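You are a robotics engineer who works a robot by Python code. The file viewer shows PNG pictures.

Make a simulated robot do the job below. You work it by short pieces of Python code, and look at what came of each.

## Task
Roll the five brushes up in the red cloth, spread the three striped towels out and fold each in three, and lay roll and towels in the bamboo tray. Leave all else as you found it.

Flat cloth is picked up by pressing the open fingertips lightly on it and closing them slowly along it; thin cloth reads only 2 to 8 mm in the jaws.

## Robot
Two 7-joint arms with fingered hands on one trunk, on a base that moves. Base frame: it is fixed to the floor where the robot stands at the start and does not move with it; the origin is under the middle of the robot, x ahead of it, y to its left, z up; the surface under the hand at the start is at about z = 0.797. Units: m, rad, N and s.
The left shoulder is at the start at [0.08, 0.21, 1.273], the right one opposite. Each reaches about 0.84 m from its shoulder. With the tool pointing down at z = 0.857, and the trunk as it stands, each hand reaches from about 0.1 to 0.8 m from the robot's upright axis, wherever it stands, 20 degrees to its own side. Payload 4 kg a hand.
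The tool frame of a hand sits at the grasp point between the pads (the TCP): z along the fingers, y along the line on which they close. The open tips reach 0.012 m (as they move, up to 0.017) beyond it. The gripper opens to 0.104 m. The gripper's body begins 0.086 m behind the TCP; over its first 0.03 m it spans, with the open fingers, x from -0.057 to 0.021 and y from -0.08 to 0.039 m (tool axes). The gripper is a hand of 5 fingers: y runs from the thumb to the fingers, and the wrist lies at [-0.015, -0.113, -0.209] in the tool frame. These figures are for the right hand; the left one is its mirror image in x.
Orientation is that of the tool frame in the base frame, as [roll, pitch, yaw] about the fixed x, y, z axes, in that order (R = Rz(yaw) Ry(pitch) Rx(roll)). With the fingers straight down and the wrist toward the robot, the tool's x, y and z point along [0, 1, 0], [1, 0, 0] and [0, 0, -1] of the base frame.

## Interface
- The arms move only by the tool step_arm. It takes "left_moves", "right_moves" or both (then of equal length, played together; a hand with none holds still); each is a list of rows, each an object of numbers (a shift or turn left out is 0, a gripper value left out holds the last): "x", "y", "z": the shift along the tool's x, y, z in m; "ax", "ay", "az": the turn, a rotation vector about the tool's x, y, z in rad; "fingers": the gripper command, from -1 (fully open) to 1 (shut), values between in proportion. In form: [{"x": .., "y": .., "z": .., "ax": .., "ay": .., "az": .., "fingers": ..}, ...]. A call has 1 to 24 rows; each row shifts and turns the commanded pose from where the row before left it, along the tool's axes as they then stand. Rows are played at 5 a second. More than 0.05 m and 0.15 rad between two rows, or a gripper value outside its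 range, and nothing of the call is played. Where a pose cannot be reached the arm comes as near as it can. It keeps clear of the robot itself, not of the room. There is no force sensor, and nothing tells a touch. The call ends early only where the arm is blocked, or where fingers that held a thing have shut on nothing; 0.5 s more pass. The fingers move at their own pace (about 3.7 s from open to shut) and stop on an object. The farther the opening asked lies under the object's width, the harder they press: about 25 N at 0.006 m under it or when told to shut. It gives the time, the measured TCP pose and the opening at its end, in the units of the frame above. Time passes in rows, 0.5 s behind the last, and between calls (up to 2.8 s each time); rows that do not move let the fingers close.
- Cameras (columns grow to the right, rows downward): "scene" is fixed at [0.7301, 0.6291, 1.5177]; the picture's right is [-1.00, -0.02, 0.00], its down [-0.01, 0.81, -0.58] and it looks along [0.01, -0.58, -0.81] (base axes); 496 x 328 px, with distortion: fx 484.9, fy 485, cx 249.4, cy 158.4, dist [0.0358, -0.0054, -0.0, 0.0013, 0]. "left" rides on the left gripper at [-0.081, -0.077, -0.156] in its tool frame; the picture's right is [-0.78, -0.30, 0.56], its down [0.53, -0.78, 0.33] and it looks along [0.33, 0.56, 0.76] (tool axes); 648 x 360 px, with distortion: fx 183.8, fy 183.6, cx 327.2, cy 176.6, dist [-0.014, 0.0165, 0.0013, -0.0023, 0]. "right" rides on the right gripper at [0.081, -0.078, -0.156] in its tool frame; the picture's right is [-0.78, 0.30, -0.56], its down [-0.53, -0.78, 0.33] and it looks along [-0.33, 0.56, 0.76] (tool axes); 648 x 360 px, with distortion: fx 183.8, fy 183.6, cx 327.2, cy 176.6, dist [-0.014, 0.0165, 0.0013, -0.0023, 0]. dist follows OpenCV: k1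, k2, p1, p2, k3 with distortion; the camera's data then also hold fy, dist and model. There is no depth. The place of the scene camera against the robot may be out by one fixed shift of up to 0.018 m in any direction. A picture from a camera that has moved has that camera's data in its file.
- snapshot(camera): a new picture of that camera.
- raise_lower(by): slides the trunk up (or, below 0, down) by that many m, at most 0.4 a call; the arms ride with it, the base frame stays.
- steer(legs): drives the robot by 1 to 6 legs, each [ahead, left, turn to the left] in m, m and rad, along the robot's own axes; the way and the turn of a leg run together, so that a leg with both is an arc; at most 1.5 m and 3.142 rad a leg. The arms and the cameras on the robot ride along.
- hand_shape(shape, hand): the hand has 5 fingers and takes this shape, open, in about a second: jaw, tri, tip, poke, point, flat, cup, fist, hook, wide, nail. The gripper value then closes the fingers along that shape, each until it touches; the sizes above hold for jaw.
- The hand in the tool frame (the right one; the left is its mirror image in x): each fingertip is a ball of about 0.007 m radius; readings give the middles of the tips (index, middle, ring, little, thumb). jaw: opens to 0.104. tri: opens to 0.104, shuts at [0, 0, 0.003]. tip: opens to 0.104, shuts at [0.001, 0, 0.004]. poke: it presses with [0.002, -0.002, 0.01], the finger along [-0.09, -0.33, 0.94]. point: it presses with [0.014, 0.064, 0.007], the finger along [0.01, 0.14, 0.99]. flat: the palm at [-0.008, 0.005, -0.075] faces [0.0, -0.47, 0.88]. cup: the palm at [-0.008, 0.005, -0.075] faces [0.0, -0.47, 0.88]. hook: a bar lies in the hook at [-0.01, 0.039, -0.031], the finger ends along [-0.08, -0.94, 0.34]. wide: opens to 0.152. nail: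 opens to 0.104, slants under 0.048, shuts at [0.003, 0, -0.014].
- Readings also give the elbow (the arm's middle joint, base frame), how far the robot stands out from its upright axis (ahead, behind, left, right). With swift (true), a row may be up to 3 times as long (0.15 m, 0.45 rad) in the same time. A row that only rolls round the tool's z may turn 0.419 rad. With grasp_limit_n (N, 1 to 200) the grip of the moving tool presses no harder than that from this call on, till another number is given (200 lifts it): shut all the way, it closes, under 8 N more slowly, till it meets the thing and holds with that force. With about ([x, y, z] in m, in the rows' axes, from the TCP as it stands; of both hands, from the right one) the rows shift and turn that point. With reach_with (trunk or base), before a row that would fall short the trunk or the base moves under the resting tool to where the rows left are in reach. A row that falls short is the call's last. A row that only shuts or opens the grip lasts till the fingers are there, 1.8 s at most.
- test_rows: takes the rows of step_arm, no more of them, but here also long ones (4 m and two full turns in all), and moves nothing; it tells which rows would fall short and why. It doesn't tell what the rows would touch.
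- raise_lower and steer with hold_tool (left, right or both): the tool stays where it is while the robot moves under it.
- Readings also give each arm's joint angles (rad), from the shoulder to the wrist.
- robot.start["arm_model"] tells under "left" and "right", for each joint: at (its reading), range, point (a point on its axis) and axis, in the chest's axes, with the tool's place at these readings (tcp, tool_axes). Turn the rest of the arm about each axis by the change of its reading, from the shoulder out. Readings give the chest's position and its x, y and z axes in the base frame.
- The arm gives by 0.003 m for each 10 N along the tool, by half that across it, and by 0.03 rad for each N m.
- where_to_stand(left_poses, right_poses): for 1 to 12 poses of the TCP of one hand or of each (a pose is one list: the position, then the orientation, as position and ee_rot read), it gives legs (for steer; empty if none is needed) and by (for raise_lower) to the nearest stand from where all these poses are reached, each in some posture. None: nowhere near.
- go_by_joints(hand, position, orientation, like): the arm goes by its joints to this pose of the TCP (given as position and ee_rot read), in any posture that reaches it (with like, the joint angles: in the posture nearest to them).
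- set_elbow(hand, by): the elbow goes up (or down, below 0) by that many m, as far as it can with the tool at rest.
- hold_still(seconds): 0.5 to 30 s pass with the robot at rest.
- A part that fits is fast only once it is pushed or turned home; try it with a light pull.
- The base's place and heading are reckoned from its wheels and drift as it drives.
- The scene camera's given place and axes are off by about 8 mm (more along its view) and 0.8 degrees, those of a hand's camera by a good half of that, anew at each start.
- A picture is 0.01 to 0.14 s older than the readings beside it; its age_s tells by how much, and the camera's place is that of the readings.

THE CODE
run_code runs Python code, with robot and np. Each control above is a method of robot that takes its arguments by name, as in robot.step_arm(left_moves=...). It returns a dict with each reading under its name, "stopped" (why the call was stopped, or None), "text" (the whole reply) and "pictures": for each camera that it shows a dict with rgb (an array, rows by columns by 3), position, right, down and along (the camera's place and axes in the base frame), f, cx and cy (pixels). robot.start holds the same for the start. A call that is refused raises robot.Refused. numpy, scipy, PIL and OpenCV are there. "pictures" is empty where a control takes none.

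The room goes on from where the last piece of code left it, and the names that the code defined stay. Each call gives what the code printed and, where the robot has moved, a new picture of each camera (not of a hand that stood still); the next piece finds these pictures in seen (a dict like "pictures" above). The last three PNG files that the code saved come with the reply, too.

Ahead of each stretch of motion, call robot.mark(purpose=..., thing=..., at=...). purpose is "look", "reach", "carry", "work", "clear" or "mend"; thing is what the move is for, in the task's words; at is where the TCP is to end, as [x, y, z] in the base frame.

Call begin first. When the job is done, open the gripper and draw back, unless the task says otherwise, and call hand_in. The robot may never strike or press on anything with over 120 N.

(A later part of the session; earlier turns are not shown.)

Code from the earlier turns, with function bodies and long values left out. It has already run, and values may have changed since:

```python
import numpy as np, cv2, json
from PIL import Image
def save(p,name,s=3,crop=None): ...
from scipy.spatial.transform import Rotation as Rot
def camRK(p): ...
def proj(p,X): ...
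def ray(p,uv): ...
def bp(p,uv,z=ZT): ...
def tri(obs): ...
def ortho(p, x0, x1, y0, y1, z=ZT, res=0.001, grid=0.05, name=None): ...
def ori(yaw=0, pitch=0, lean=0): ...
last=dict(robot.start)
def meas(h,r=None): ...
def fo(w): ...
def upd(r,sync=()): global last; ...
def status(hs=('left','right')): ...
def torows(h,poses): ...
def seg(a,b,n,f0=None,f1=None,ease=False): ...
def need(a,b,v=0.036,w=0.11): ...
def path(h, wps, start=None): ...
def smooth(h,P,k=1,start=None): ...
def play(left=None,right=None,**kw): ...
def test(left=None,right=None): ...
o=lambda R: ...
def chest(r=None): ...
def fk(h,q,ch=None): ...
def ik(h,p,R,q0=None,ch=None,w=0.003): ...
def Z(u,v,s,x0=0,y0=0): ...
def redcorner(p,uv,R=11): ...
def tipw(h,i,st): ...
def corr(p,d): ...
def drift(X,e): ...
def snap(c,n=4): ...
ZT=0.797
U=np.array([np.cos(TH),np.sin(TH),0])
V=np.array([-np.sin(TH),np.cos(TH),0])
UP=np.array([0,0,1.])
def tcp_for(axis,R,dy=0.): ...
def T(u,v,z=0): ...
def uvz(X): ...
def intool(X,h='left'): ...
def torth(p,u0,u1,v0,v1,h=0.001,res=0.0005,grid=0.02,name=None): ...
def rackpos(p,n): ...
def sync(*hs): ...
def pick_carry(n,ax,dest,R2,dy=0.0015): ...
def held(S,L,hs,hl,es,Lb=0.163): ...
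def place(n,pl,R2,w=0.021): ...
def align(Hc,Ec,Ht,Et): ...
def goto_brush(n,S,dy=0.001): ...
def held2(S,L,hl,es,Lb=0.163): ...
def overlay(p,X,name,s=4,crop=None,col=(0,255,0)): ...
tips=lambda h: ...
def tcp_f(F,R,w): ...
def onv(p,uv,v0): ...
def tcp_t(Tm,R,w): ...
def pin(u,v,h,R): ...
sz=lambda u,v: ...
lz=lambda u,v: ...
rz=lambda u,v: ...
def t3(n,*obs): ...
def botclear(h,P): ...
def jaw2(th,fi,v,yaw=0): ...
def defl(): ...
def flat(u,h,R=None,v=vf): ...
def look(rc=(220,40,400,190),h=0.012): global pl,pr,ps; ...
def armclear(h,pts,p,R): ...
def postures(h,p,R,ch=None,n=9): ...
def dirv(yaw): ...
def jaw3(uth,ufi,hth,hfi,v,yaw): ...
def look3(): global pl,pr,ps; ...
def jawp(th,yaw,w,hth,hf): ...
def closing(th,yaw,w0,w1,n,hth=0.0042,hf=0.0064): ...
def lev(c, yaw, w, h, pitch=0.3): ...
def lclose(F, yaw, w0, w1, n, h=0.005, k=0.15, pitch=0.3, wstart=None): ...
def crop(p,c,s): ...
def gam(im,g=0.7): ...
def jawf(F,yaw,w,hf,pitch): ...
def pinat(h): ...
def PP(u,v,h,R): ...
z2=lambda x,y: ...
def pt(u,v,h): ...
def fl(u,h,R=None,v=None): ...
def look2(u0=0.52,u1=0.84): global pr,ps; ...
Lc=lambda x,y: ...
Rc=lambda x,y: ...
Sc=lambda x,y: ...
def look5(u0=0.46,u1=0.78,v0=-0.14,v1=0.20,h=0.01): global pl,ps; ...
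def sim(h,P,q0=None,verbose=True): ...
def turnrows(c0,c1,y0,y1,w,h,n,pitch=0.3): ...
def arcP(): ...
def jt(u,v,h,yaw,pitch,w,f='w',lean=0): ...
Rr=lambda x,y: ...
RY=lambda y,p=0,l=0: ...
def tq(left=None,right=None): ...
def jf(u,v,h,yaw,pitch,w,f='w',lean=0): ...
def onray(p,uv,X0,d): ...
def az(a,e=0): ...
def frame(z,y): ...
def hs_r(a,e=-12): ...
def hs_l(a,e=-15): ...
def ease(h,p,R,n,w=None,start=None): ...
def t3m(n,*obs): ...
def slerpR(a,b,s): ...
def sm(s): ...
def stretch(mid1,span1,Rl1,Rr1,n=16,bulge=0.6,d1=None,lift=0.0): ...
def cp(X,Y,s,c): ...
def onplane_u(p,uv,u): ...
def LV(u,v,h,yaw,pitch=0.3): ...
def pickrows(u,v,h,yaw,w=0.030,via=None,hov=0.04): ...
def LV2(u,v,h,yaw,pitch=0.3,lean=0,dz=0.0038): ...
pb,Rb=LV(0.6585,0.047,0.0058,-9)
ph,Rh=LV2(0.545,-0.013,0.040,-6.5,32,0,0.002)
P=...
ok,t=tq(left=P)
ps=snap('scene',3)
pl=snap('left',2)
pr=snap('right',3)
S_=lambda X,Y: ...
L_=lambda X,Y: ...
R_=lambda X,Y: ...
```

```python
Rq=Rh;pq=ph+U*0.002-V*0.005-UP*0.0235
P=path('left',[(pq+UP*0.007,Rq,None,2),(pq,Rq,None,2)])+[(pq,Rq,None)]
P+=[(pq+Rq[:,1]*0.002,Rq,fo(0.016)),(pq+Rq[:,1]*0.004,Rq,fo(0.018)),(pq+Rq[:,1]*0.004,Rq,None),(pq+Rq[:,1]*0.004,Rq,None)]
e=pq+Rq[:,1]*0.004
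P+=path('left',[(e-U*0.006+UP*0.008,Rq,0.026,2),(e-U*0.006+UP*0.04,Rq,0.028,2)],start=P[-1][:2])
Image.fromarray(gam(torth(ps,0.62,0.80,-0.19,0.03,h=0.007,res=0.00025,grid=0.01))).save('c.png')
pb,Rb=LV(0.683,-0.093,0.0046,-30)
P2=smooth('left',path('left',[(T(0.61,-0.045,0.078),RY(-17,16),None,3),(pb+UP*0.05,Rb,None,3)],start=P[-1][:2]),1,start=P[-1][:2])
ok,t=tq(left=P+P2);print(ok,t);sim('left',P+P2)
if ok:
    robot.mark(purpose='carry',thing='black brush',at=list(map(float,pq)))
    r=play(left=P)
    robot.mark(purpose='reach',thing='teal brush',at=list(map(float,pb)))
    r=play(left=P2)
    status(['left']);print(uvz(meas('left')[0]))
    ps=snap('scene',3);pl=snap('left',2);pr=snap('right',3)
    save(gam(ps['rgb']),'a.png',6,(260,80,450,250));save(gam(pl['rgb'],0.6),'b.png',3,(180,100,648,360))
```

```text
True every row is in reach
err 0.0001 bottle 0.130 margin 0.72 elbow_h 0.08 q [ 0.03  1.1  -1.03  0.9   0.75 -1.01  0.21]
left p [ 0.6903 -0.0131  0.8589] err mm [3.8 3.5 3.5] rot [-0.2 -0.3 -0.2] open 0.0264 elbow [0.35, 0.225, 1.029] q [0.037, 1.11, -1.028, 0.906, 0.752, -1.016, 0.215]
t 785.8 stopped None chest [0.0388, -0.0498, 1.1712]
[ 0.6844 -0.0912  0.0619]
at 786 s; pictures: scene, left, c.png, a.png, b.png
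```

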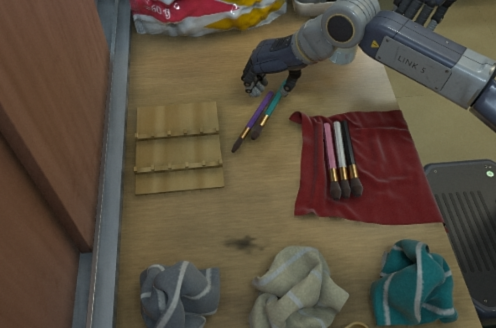

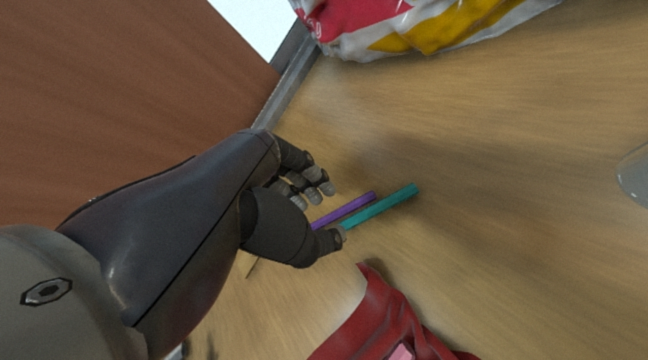

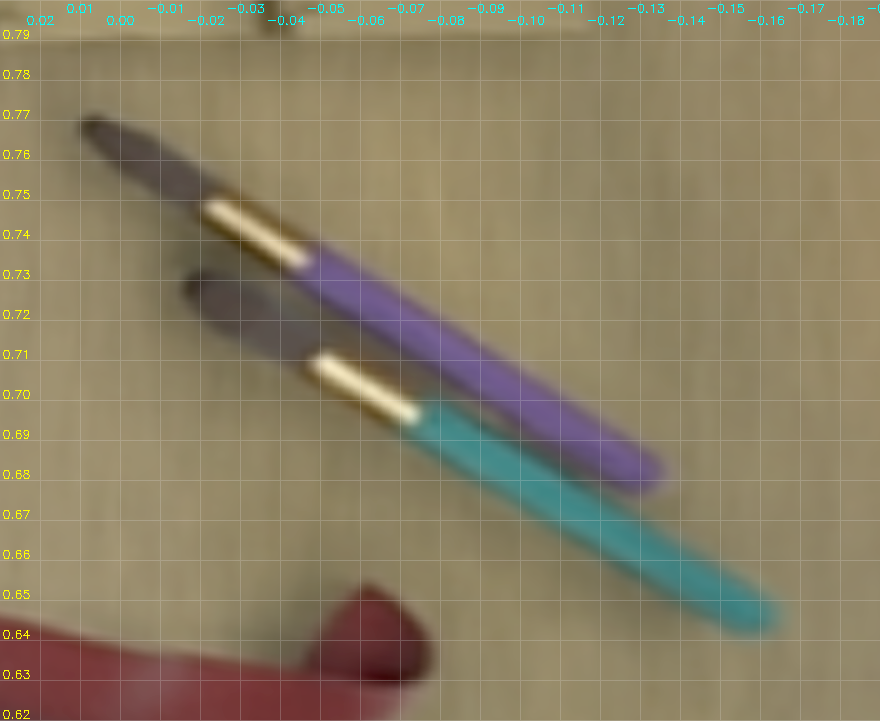

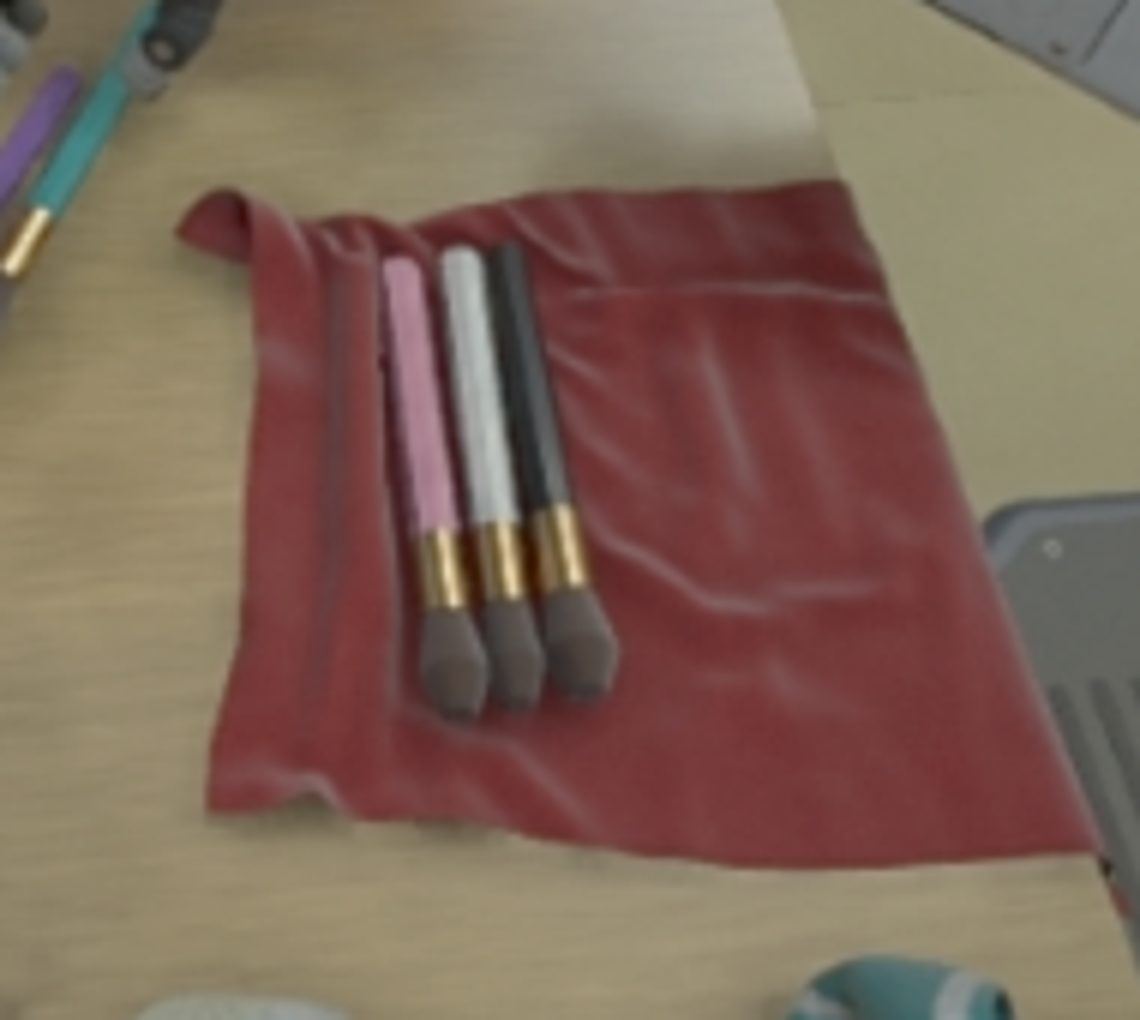

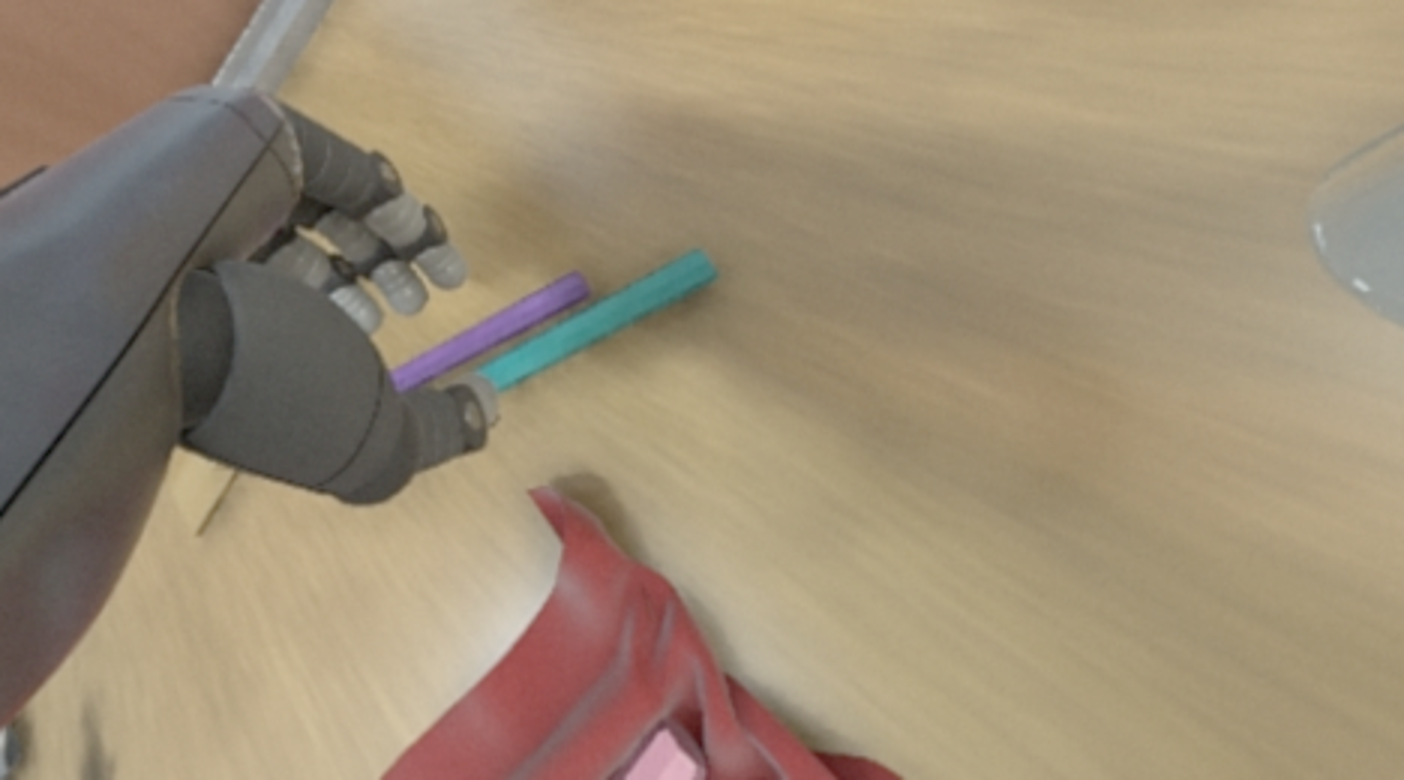

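```python
def U2(a,b): return a*U+b*V
e_=U2(0.866,-0.5);s_=U2(0.5,0.866)
print('teal tail (left cam)',uvz(bp(pl,cp(706,264,3,(180,100)),ZT+0.0065)).round(4),uvz(bp(pl,cp(490,380,3,(180,100)),ZT+0.007)).round(4),'purple',uvz(bp(pl,cp(583,284,3,(180,100)),ZT+0.006)).round(4))
pc,Rb=LV(0.687,-0.0905,0.0,-30);pc=pc-s_*0.018-U*0.001
W=0.024
def at(fo_,h): return pc+e_*(fo_-(W/2+0.007))+UP*(h-0.0033)
P=smooth('left',path('left',[(at(0.009,0.03),Rb,W,3)]),1)+[(at(0.009,0.022),Rb,None),(at(0.009,0.0175),Rb,None),(at(0.0135,0.0145),Rb,None),(at(0.018,0.0105),Rb,None),(at(0.021,0.0075),Rb,None),(at(0.020,0.0073),Rb,None),(at(0.019,0.0073),Rb,None)]
pb=P[-1][0]
robot.mark(purpose='reach',thing='teal brush',at=list(map(float,pb)))
r=play(left=P+[(pb,Rb,1.0)],grasp_limit_n=8)
status(['left']);print(uvz(meas('left')[0]))
ps=snap('scene',3);pl=snap('left',2)
save(gam(ps['rgb']),'a.png',6,(200,50,390,220));save(gam(pl['rgb'],0.6),'b.png',4,(200,110,520,320))
```

```text
teal tail (left cam) [ 0.6459 -0.1557  0.0065] [ 0.6918 -0.0776  0.007 ] purple [ 0.6805 -0.1287  0.006 ]
left p [ 0.6861 -0.0277  0.8088] err mm [4.1 2.6 4. ] rot [-0.3 -0.2 -0.1] open 0.0063 elbow [0.342, 0.21, 1.011] q [-0.016, 1.04, -1.037, 0.826, 0.703, -0.904, 0.223]
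t 789.2 stopped None chest [0.0387, -0.0503, 1.1712]
[ 0.6786 -0.1052  0.0118]
at 789 s; pictures: scene, left, a.png, b.png
```

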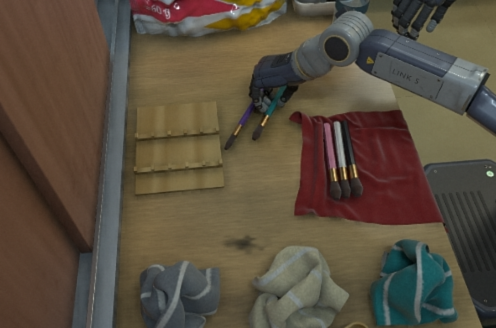

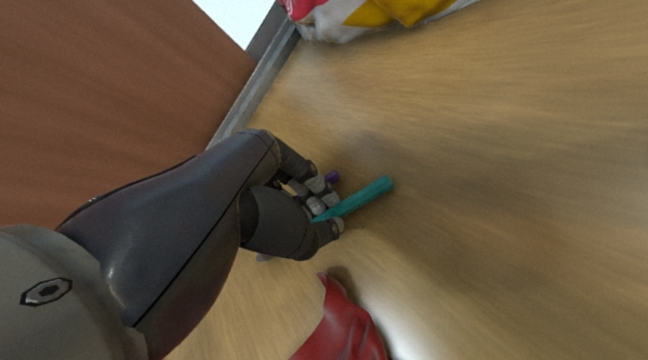

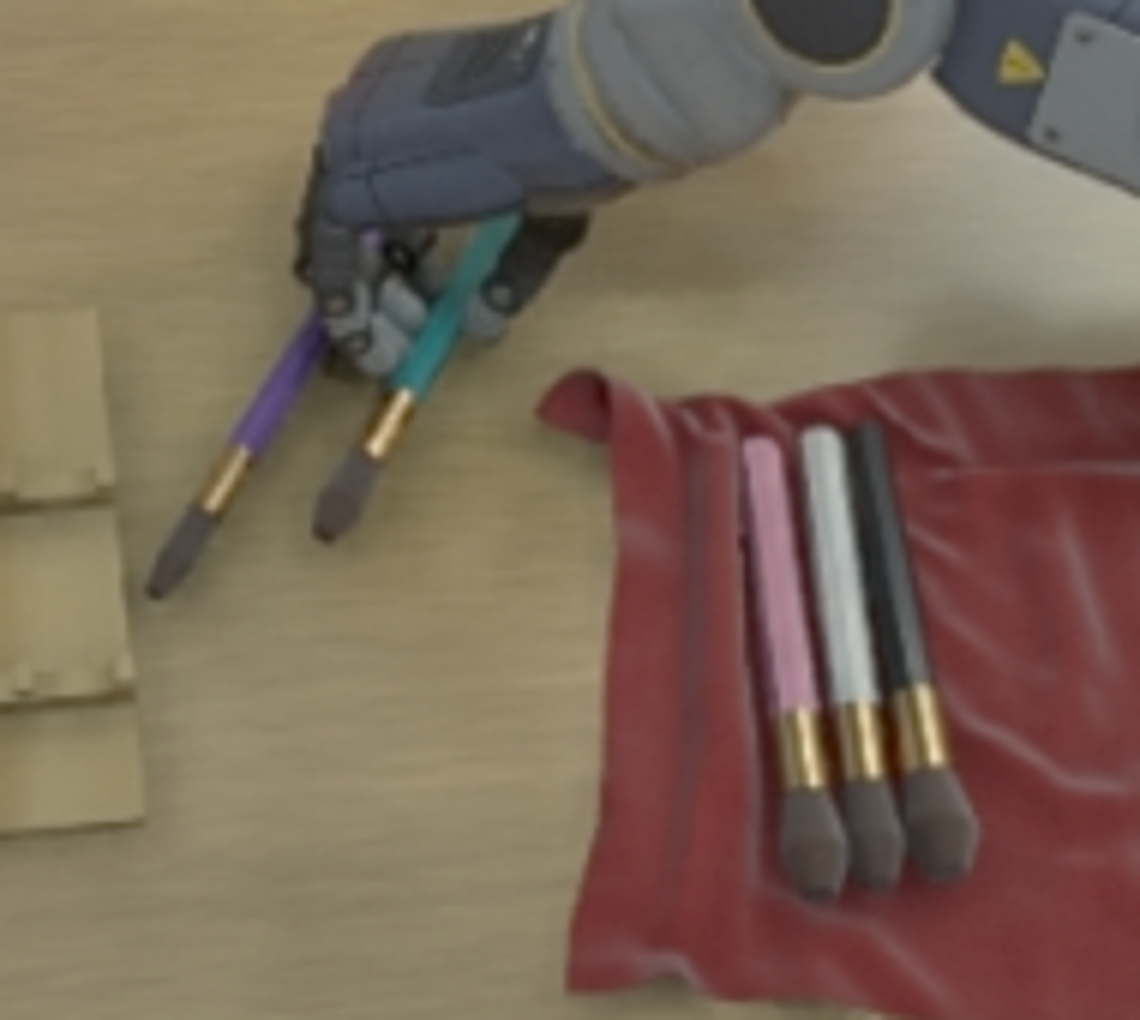

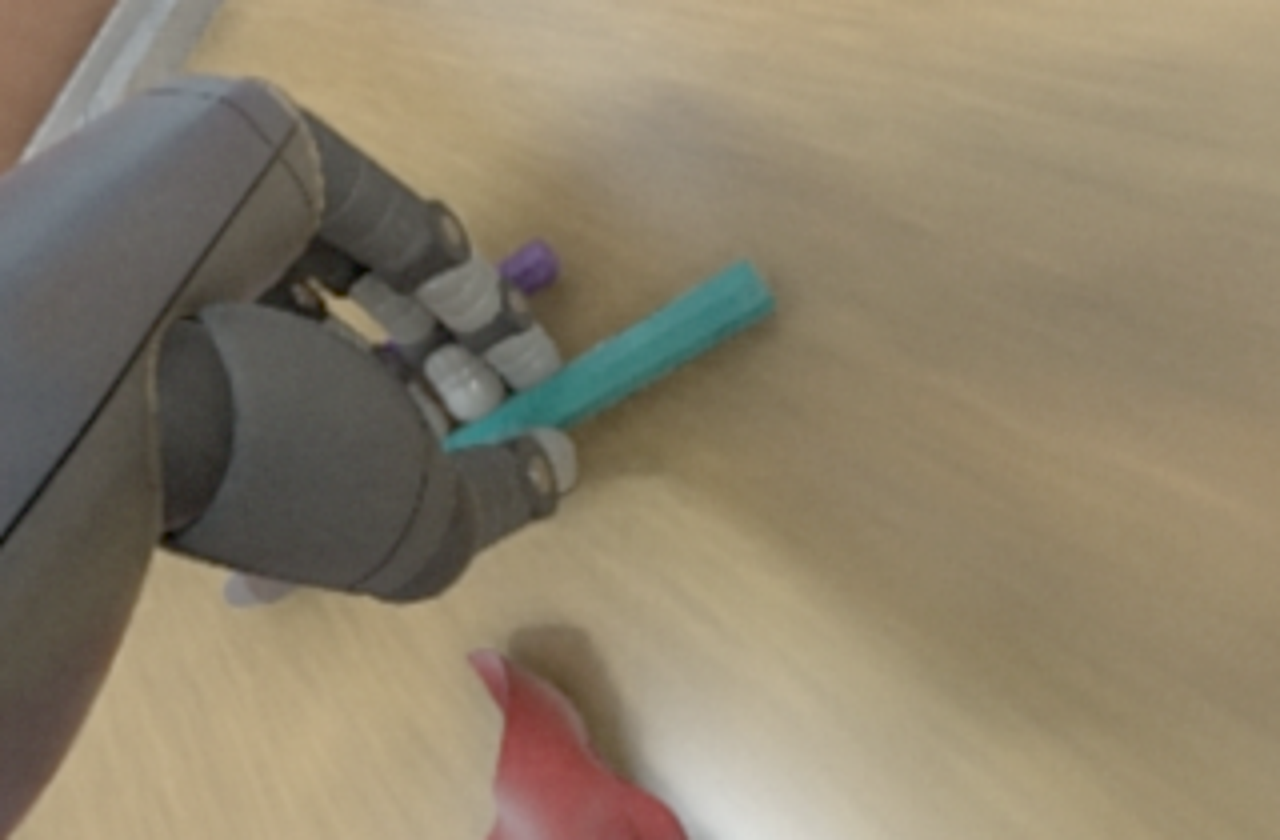

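```python
S_=lambda X,Y:(ps,cp(X,Y,6,(200,50)))
LN={}
for n,qs in (('pink',[(760,440),(797,708),(822,892)]),('white',[(820,430),(858,700),(877,885)]),('black',[(866,425),(915,685),(947,878)])):
    LN[n]=[uvz(bp(ps,S_(*q)[1],ZT+h)) for q,h in zip(qs,(0.011,0.010,0.011))];print(n,np.round(LN[n],4).tolist())
ph,Rh=LV2(0.583,0.026,0.042,-7.5,0.3,0,0.003)
P=smooth('left',path('left',[(pb+UP*0.018,Rb,None,2),(pb+UP*0.055-U*0.015+V*0.015,slerpR(Rb,Rh,0.2),None,2),(ph+UP*0.018+U*0.015-V*0.02,slerpR(Rb,Rh,0.9),None,4),(ph,Rh,None,3)]),1)
ok,t=tq(left=P);print(ok,t)
if ok:
    robot.mark(purpose='carry',thing='teal brush',at=list(map(float,ph)))
    r=play(left=P)
    status(['left']);print(uvz(meas('left')[0]))
ps=snap('scene',3);pl=snap('left',2);pr=snap('right',3)
save(gam(ps['rgb']),'a.png',6,(260,80,450,250));save(gam(pl['rgb'],0.6),'b.png',3,(180,100,648,360));save(gam(pr['rgb'],0.6),'c.png',6,(160,20,390,200))
```

```text
pink [[0.5865, -0.0401, 0.011], [0.5946, 0.0615, 0.01], [0.6003, 0.125, 0.011]]
white [[0.5667, -0.0425, 0.011], [0.576, 0.0602, 0.01], [0.5843, 0.1241, 0.011]]
black [[0.5518, -0.0432, 0.011], [0.558, 0.0564, 0.01], [0.564, 0.1236, 0.011]]
True every row is in reach
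left p [0.5768 0.0925 0.8446] err mm [3.2 2.2 2.6] rot [-0.  -0.3 -0.1] open 0.0066 elbow [0.252, 0.303, 0.956] q [0.496, 0.799, -1.189, 1.59, 0.363, -1.337, 0.675]
t 791.7 stopped None chest [0.0386, -0.0496, 1.1709]
[0.5836 0.0266 0.0476]
at 792 s; pictures: scene, left, a.png, b.png, c.png
```

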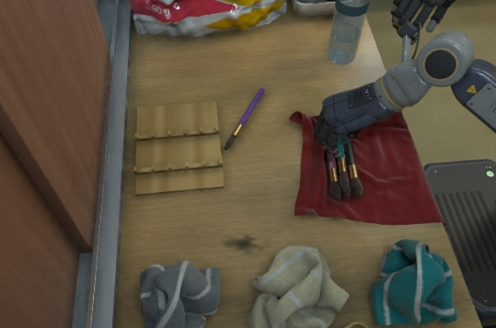

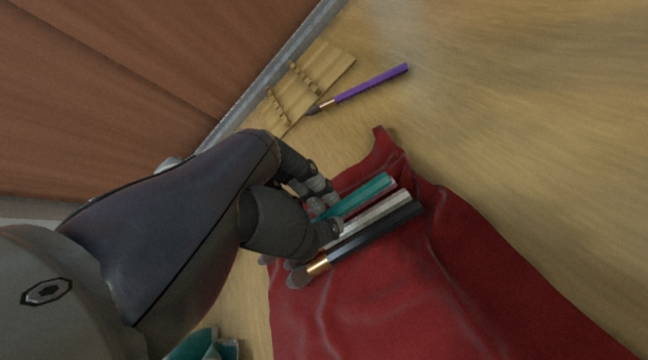

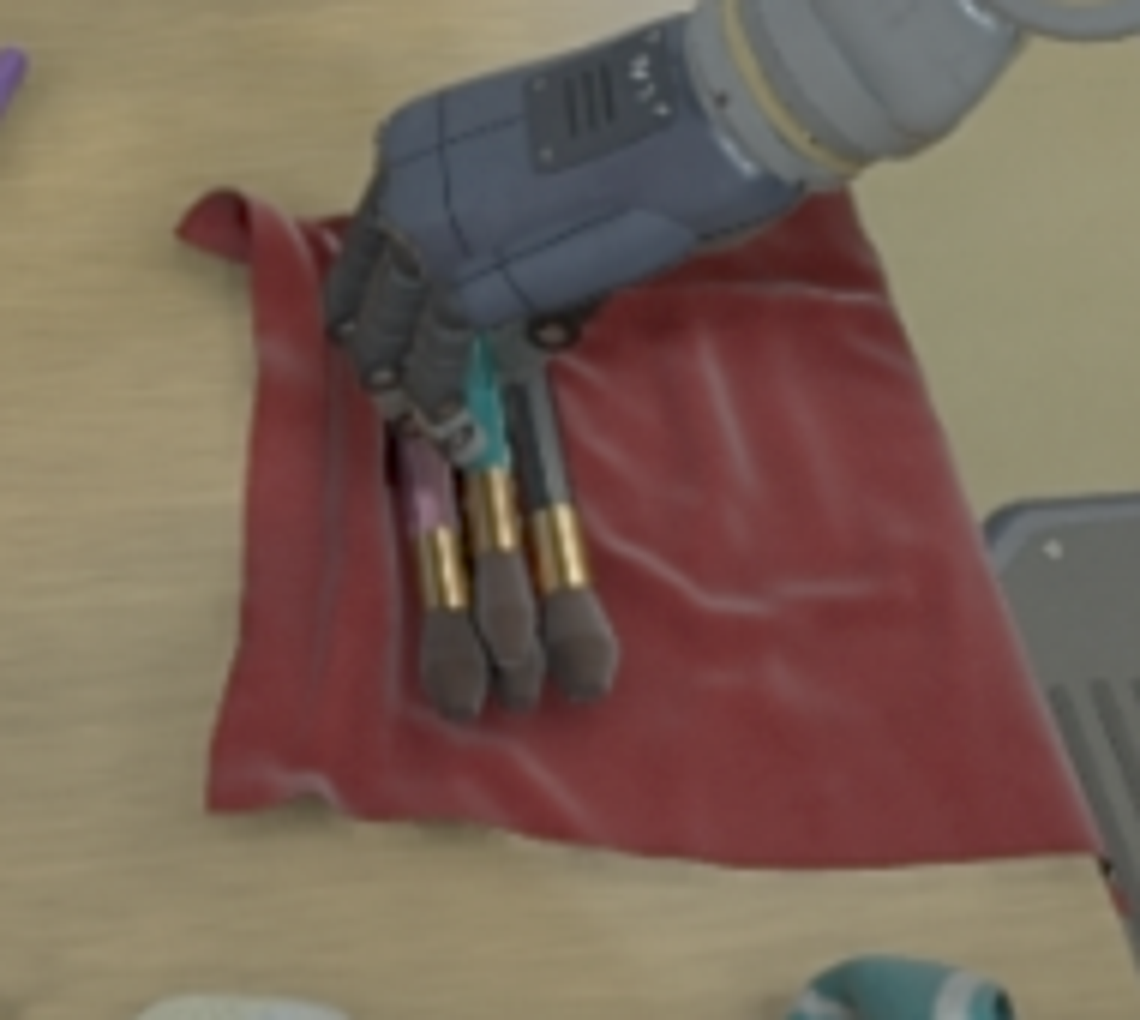

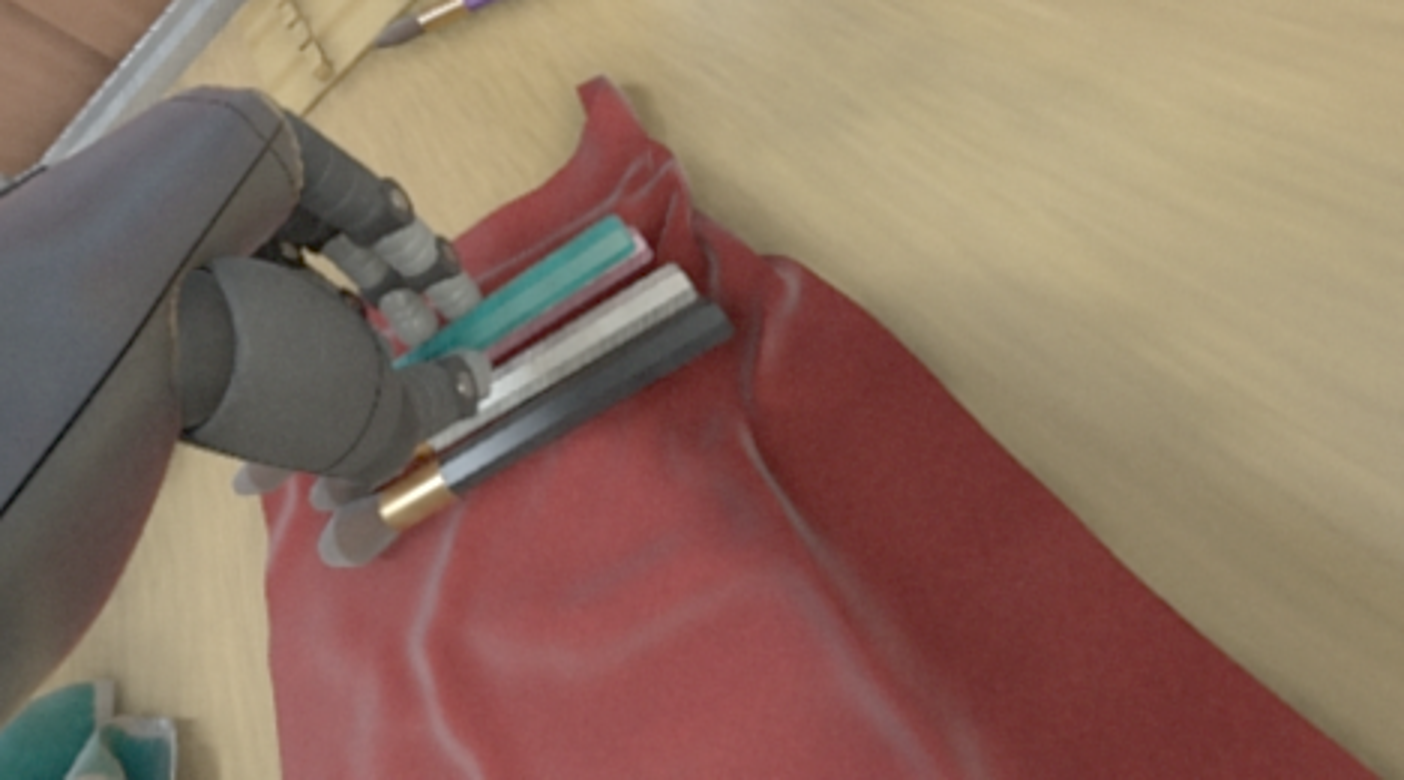

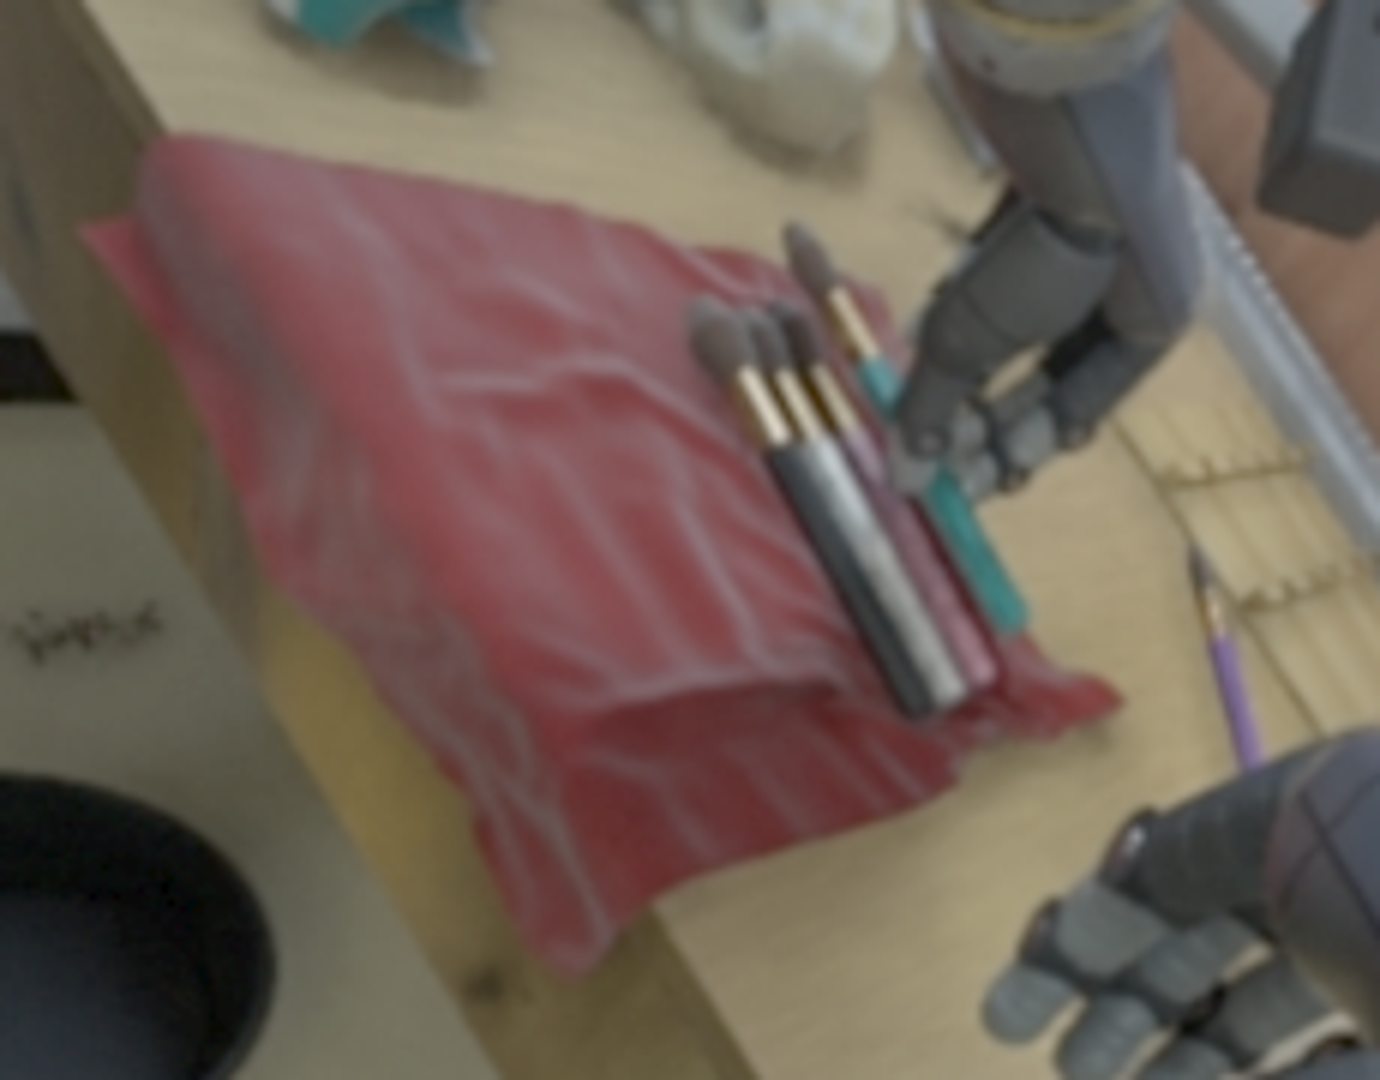

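```python
S_=lambda X,Y:(ps,cp(X,Y,6,(260,80)));L_=lambda X,Y:(pl,cp(X,Y,3,(180,100)));R_=lambda X,Y:(pr,cp(X,Y,6,(160,20)))
t3m('teal tip',S_(515,665),L_(237,483),R_(795,225));t3m('teal j',S_(490,468),R_(872,362));t3m('teal tail',L_(628,233),R_(1012,622))
t3m('black j',S_(555,505),L_(446,477),R_(778,445));t3m('black tip',S_(590,697),L_(325,548),R_(700,305));t3m('black tail',L_(722,317),R_(918,708));t3m('white tail',L_(687,280),R_(950,700))
print([uvz(x).round(4) for x in tips('left')])
```

```text
teal tip [0.591 0.13  0.043] [0.8 0.7 0.3]
teal j [0.584 0.068 0.046] [2.4 2.4]
teal tail [ 0.574 -0.034  0.043] [0.4 0.4]
black j [0.557 0.063 0.015] [3.8 1.4 2.9]
black tip [0.562 0.125 0.012] [1.4 0.7 1. ]
black tail [ 0.551 -0.039  0.008] [0.1 0.1]
white tail [ 0.566 -0.039  0.008] [0.6 0.6]
[array([0.5922, 0.0183, 0.0434]), array([0.595 , 0.0364, 0.0437]), array([0.5937, 0.0536, 0.0472]), array([0.5931, 0.0687, 0.0591]), array([0.5696, 0.0284, 0.0446])]
at 792 s; pictures: none, as the robot has not moved
```

```python
Rq=Rot.from_rotvec(U*np.radians(1.8)).as_matrix()@RY(-7,0.3);pq=ph+U*0.0005-V*0.005-UP*0.020
P=path('left',[(pq+UP*0.006,Rq,None,2),(pq,Rq,None,2)])+[(pq,Rq,None),(pq,Rq,fo(0.017)),(pq+UP*0.004,Rq,None)]
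P+=path('left',[(pq+UP*0.035,Rq,0.026,2)],start=P[-1][:2])
a=uvz(bp(ps,(262.5,89.5),ZT+0.006));b=uvz(bp(ps,(225.5,149),ZT+0.006));print(a,b)
Image.fromarray(gam(torth(ps,0.62,0.80,-0.19,0.03,h=0.006,res=0.00025,grid=0.01))).save('c.png')
cpu=a+(b-a)*0.45;yawp=np.degrees(np.arctan2(-(b-a)[0],(b-a)[1]));print(cpu,yawp)
pb,Rb=LV(cpu[0],cpu[1],0.0036,yawp)
P2=smooth('left',path('left',[(T(0.66,-0.03,0.075),RY(-20,0),None,3),(pb+UP*0.04,Rb,None,3)],start=P[-1][:2]),1,start=P[-1][:2])
ok,t=tq(left=P+P2);print(ok,t)
if ok:
    robot.mark(purpose='carry',thing='teal brush',at=list(map(float,pq)))
    r=play(left=P)
    robot.mark(purpose='reach',thing='purple brush',at=list(map(float,pb)))
    r=play(left=P2)
    status(['left']);print(uvz(meas('left')[0]))
    ps=snap('scene',3);pl=snap('left',2);pr=snap('right',3)
    save(gam(ps['rgb']),'a.png',6,(260,80,450,250));save(gam(pl['rgb'],0.6),'b.png',3,(180,100,648,360))
```

```text
[ 0.6965 -0.1409  0.006 ] [0.7809 0.001  0.006 ]
[ 0.7345 -0.0771  0.006 ] -30.750329611979176
True every row is in reach
left p [0.7397 0.0084 0.8481] err mm [3.9 3.3 3.7] rot [-0.2 -0.1 -0. ] open 0.0237 elbow [0.366, 0.196, 1.052] q [-0.072, 1.201, -0.937, 0.545, 0.88, -0.892, -0.045]
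t 796.4 stopped None chest [0.0391, -0.0499, 1.1708]
[ 0.7359 -0.0754  0.0511]
at 796 s; pictures: scene, left, c.png, a.png, b.png
```

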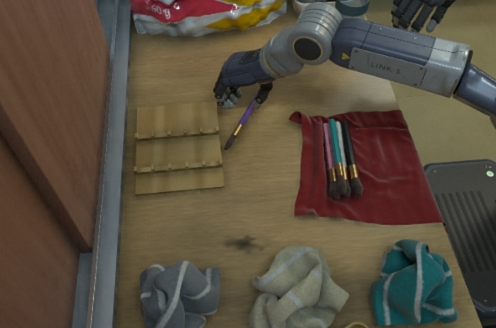

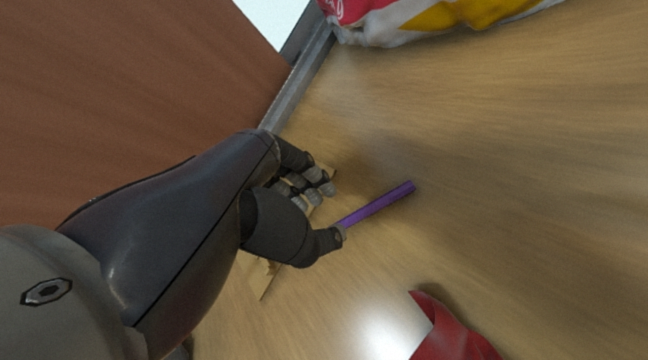

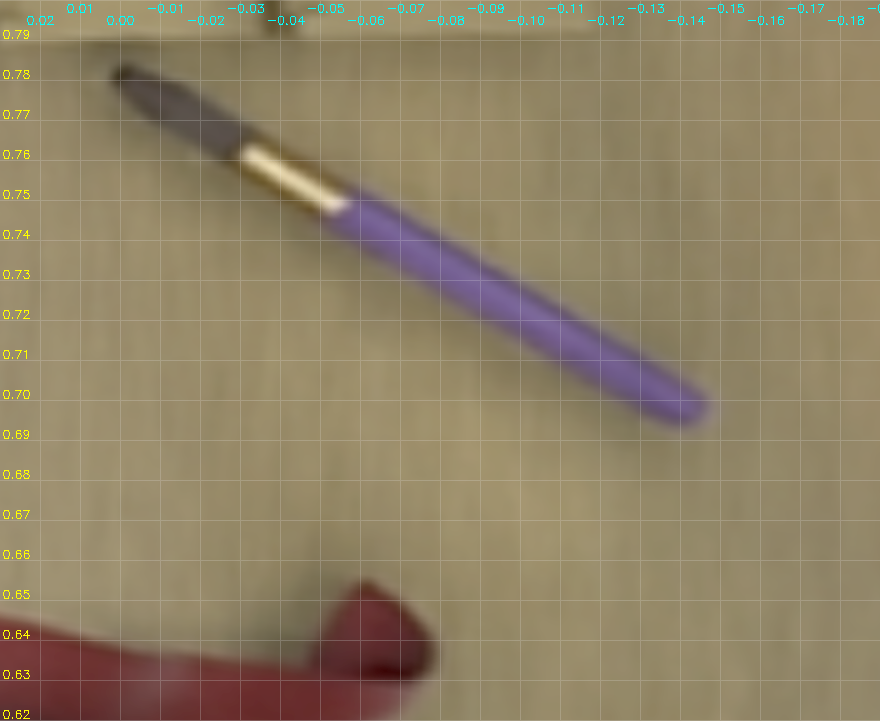

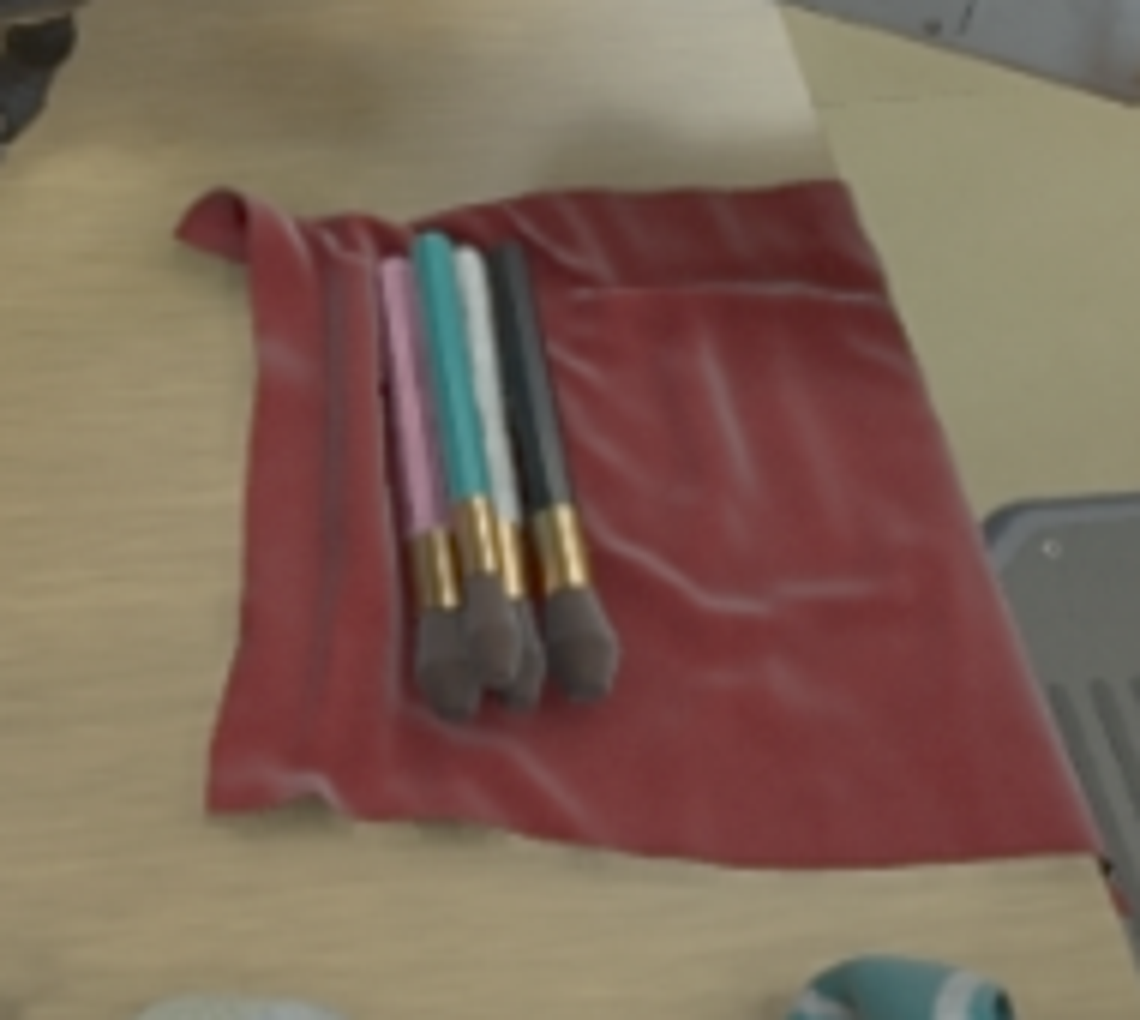

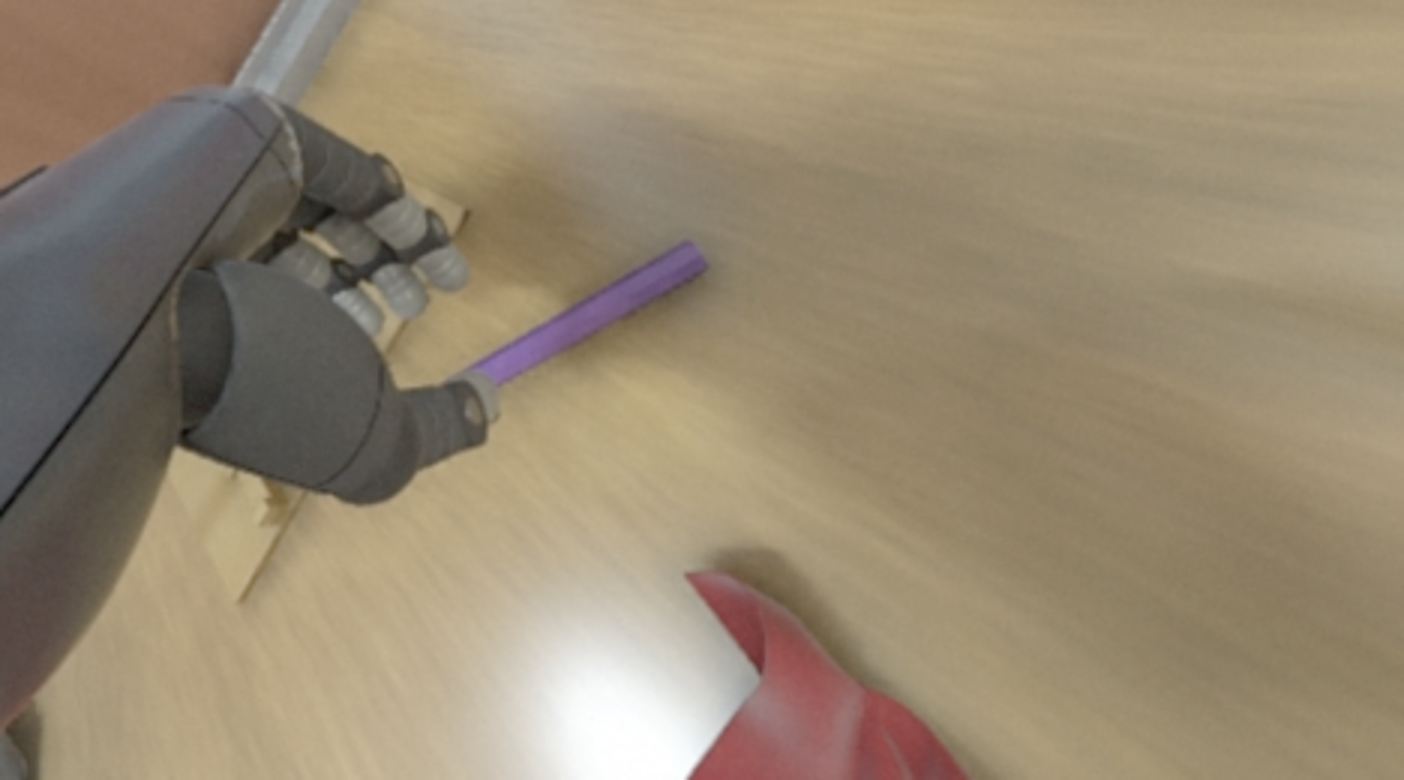

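```python
pb2=pb-U*0.001-UP*0.0004
P=path('left',[(pb2+UP*0.012,Rb,None,2),(pb2,Rb,None,2)])+[(pb2,Rb,None),(pb2,Rb,1.0)]
robot.mark(purpose='reach',thing='purple brush',at=list(map(float,pb2)))
r=play(left=P,grasp_limit_n=8)
status(['left']);print(uvz(meas('left')[0]))
if last['left_opening']>0.003:
    ph,Rh=LV2(0.565,0.034,0.046,-7,24,0,0.004)
    P=smooth('left',path('left',[(pb2+UP*0.018,Rb,None,2),(pb2+UP*0.058-U*0.025+V*0.015,slerpR(Rb,Rh,0.2),None,2),(ph+UP*0.02+U*0.025-V*0.02,slerpR(Rb,Rh,0.88),None,5),(ph,Rh,None,3)]),1)
    ok,t=tq(left=P);print(ok,t)
    if ok:
        robot.mark(purpose='carry',thing='purple brush',at=list(map(float,ph)))
        r=play(left=P)
        status(['left']);print(uvz(meas('left')[0]))
ps=snap('scene',3);pl=snap('left',2);pr=snap('right',3)
save(gam(ps['rgb']),'a.png',6,(260,80,450,250));save(gam(pl['rgb'],0.6),'b.png',3,(180,100,648,360));save(gam(pr['rgb'],0.6),'c.png',6,(160,20,390,200))
```

```text
left p [0.7396 0.0078 0.8089] err mm [4.8 2.8 4.9] rot [-0.3  0.  -0. ] open 0.0027 elbow [0.361, 0.185, 1.0401] q [-0.112, 1.161, -0.918, 0.449, 0.887, -0.796, -0.103]
t 799.2 stopped None chest [0.0388, -0.0503, 1.1708]
[ 0.7357 -0.076   0.0119]
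at 799 s; pictures: scene, left, a.png, b.png, c.png
```

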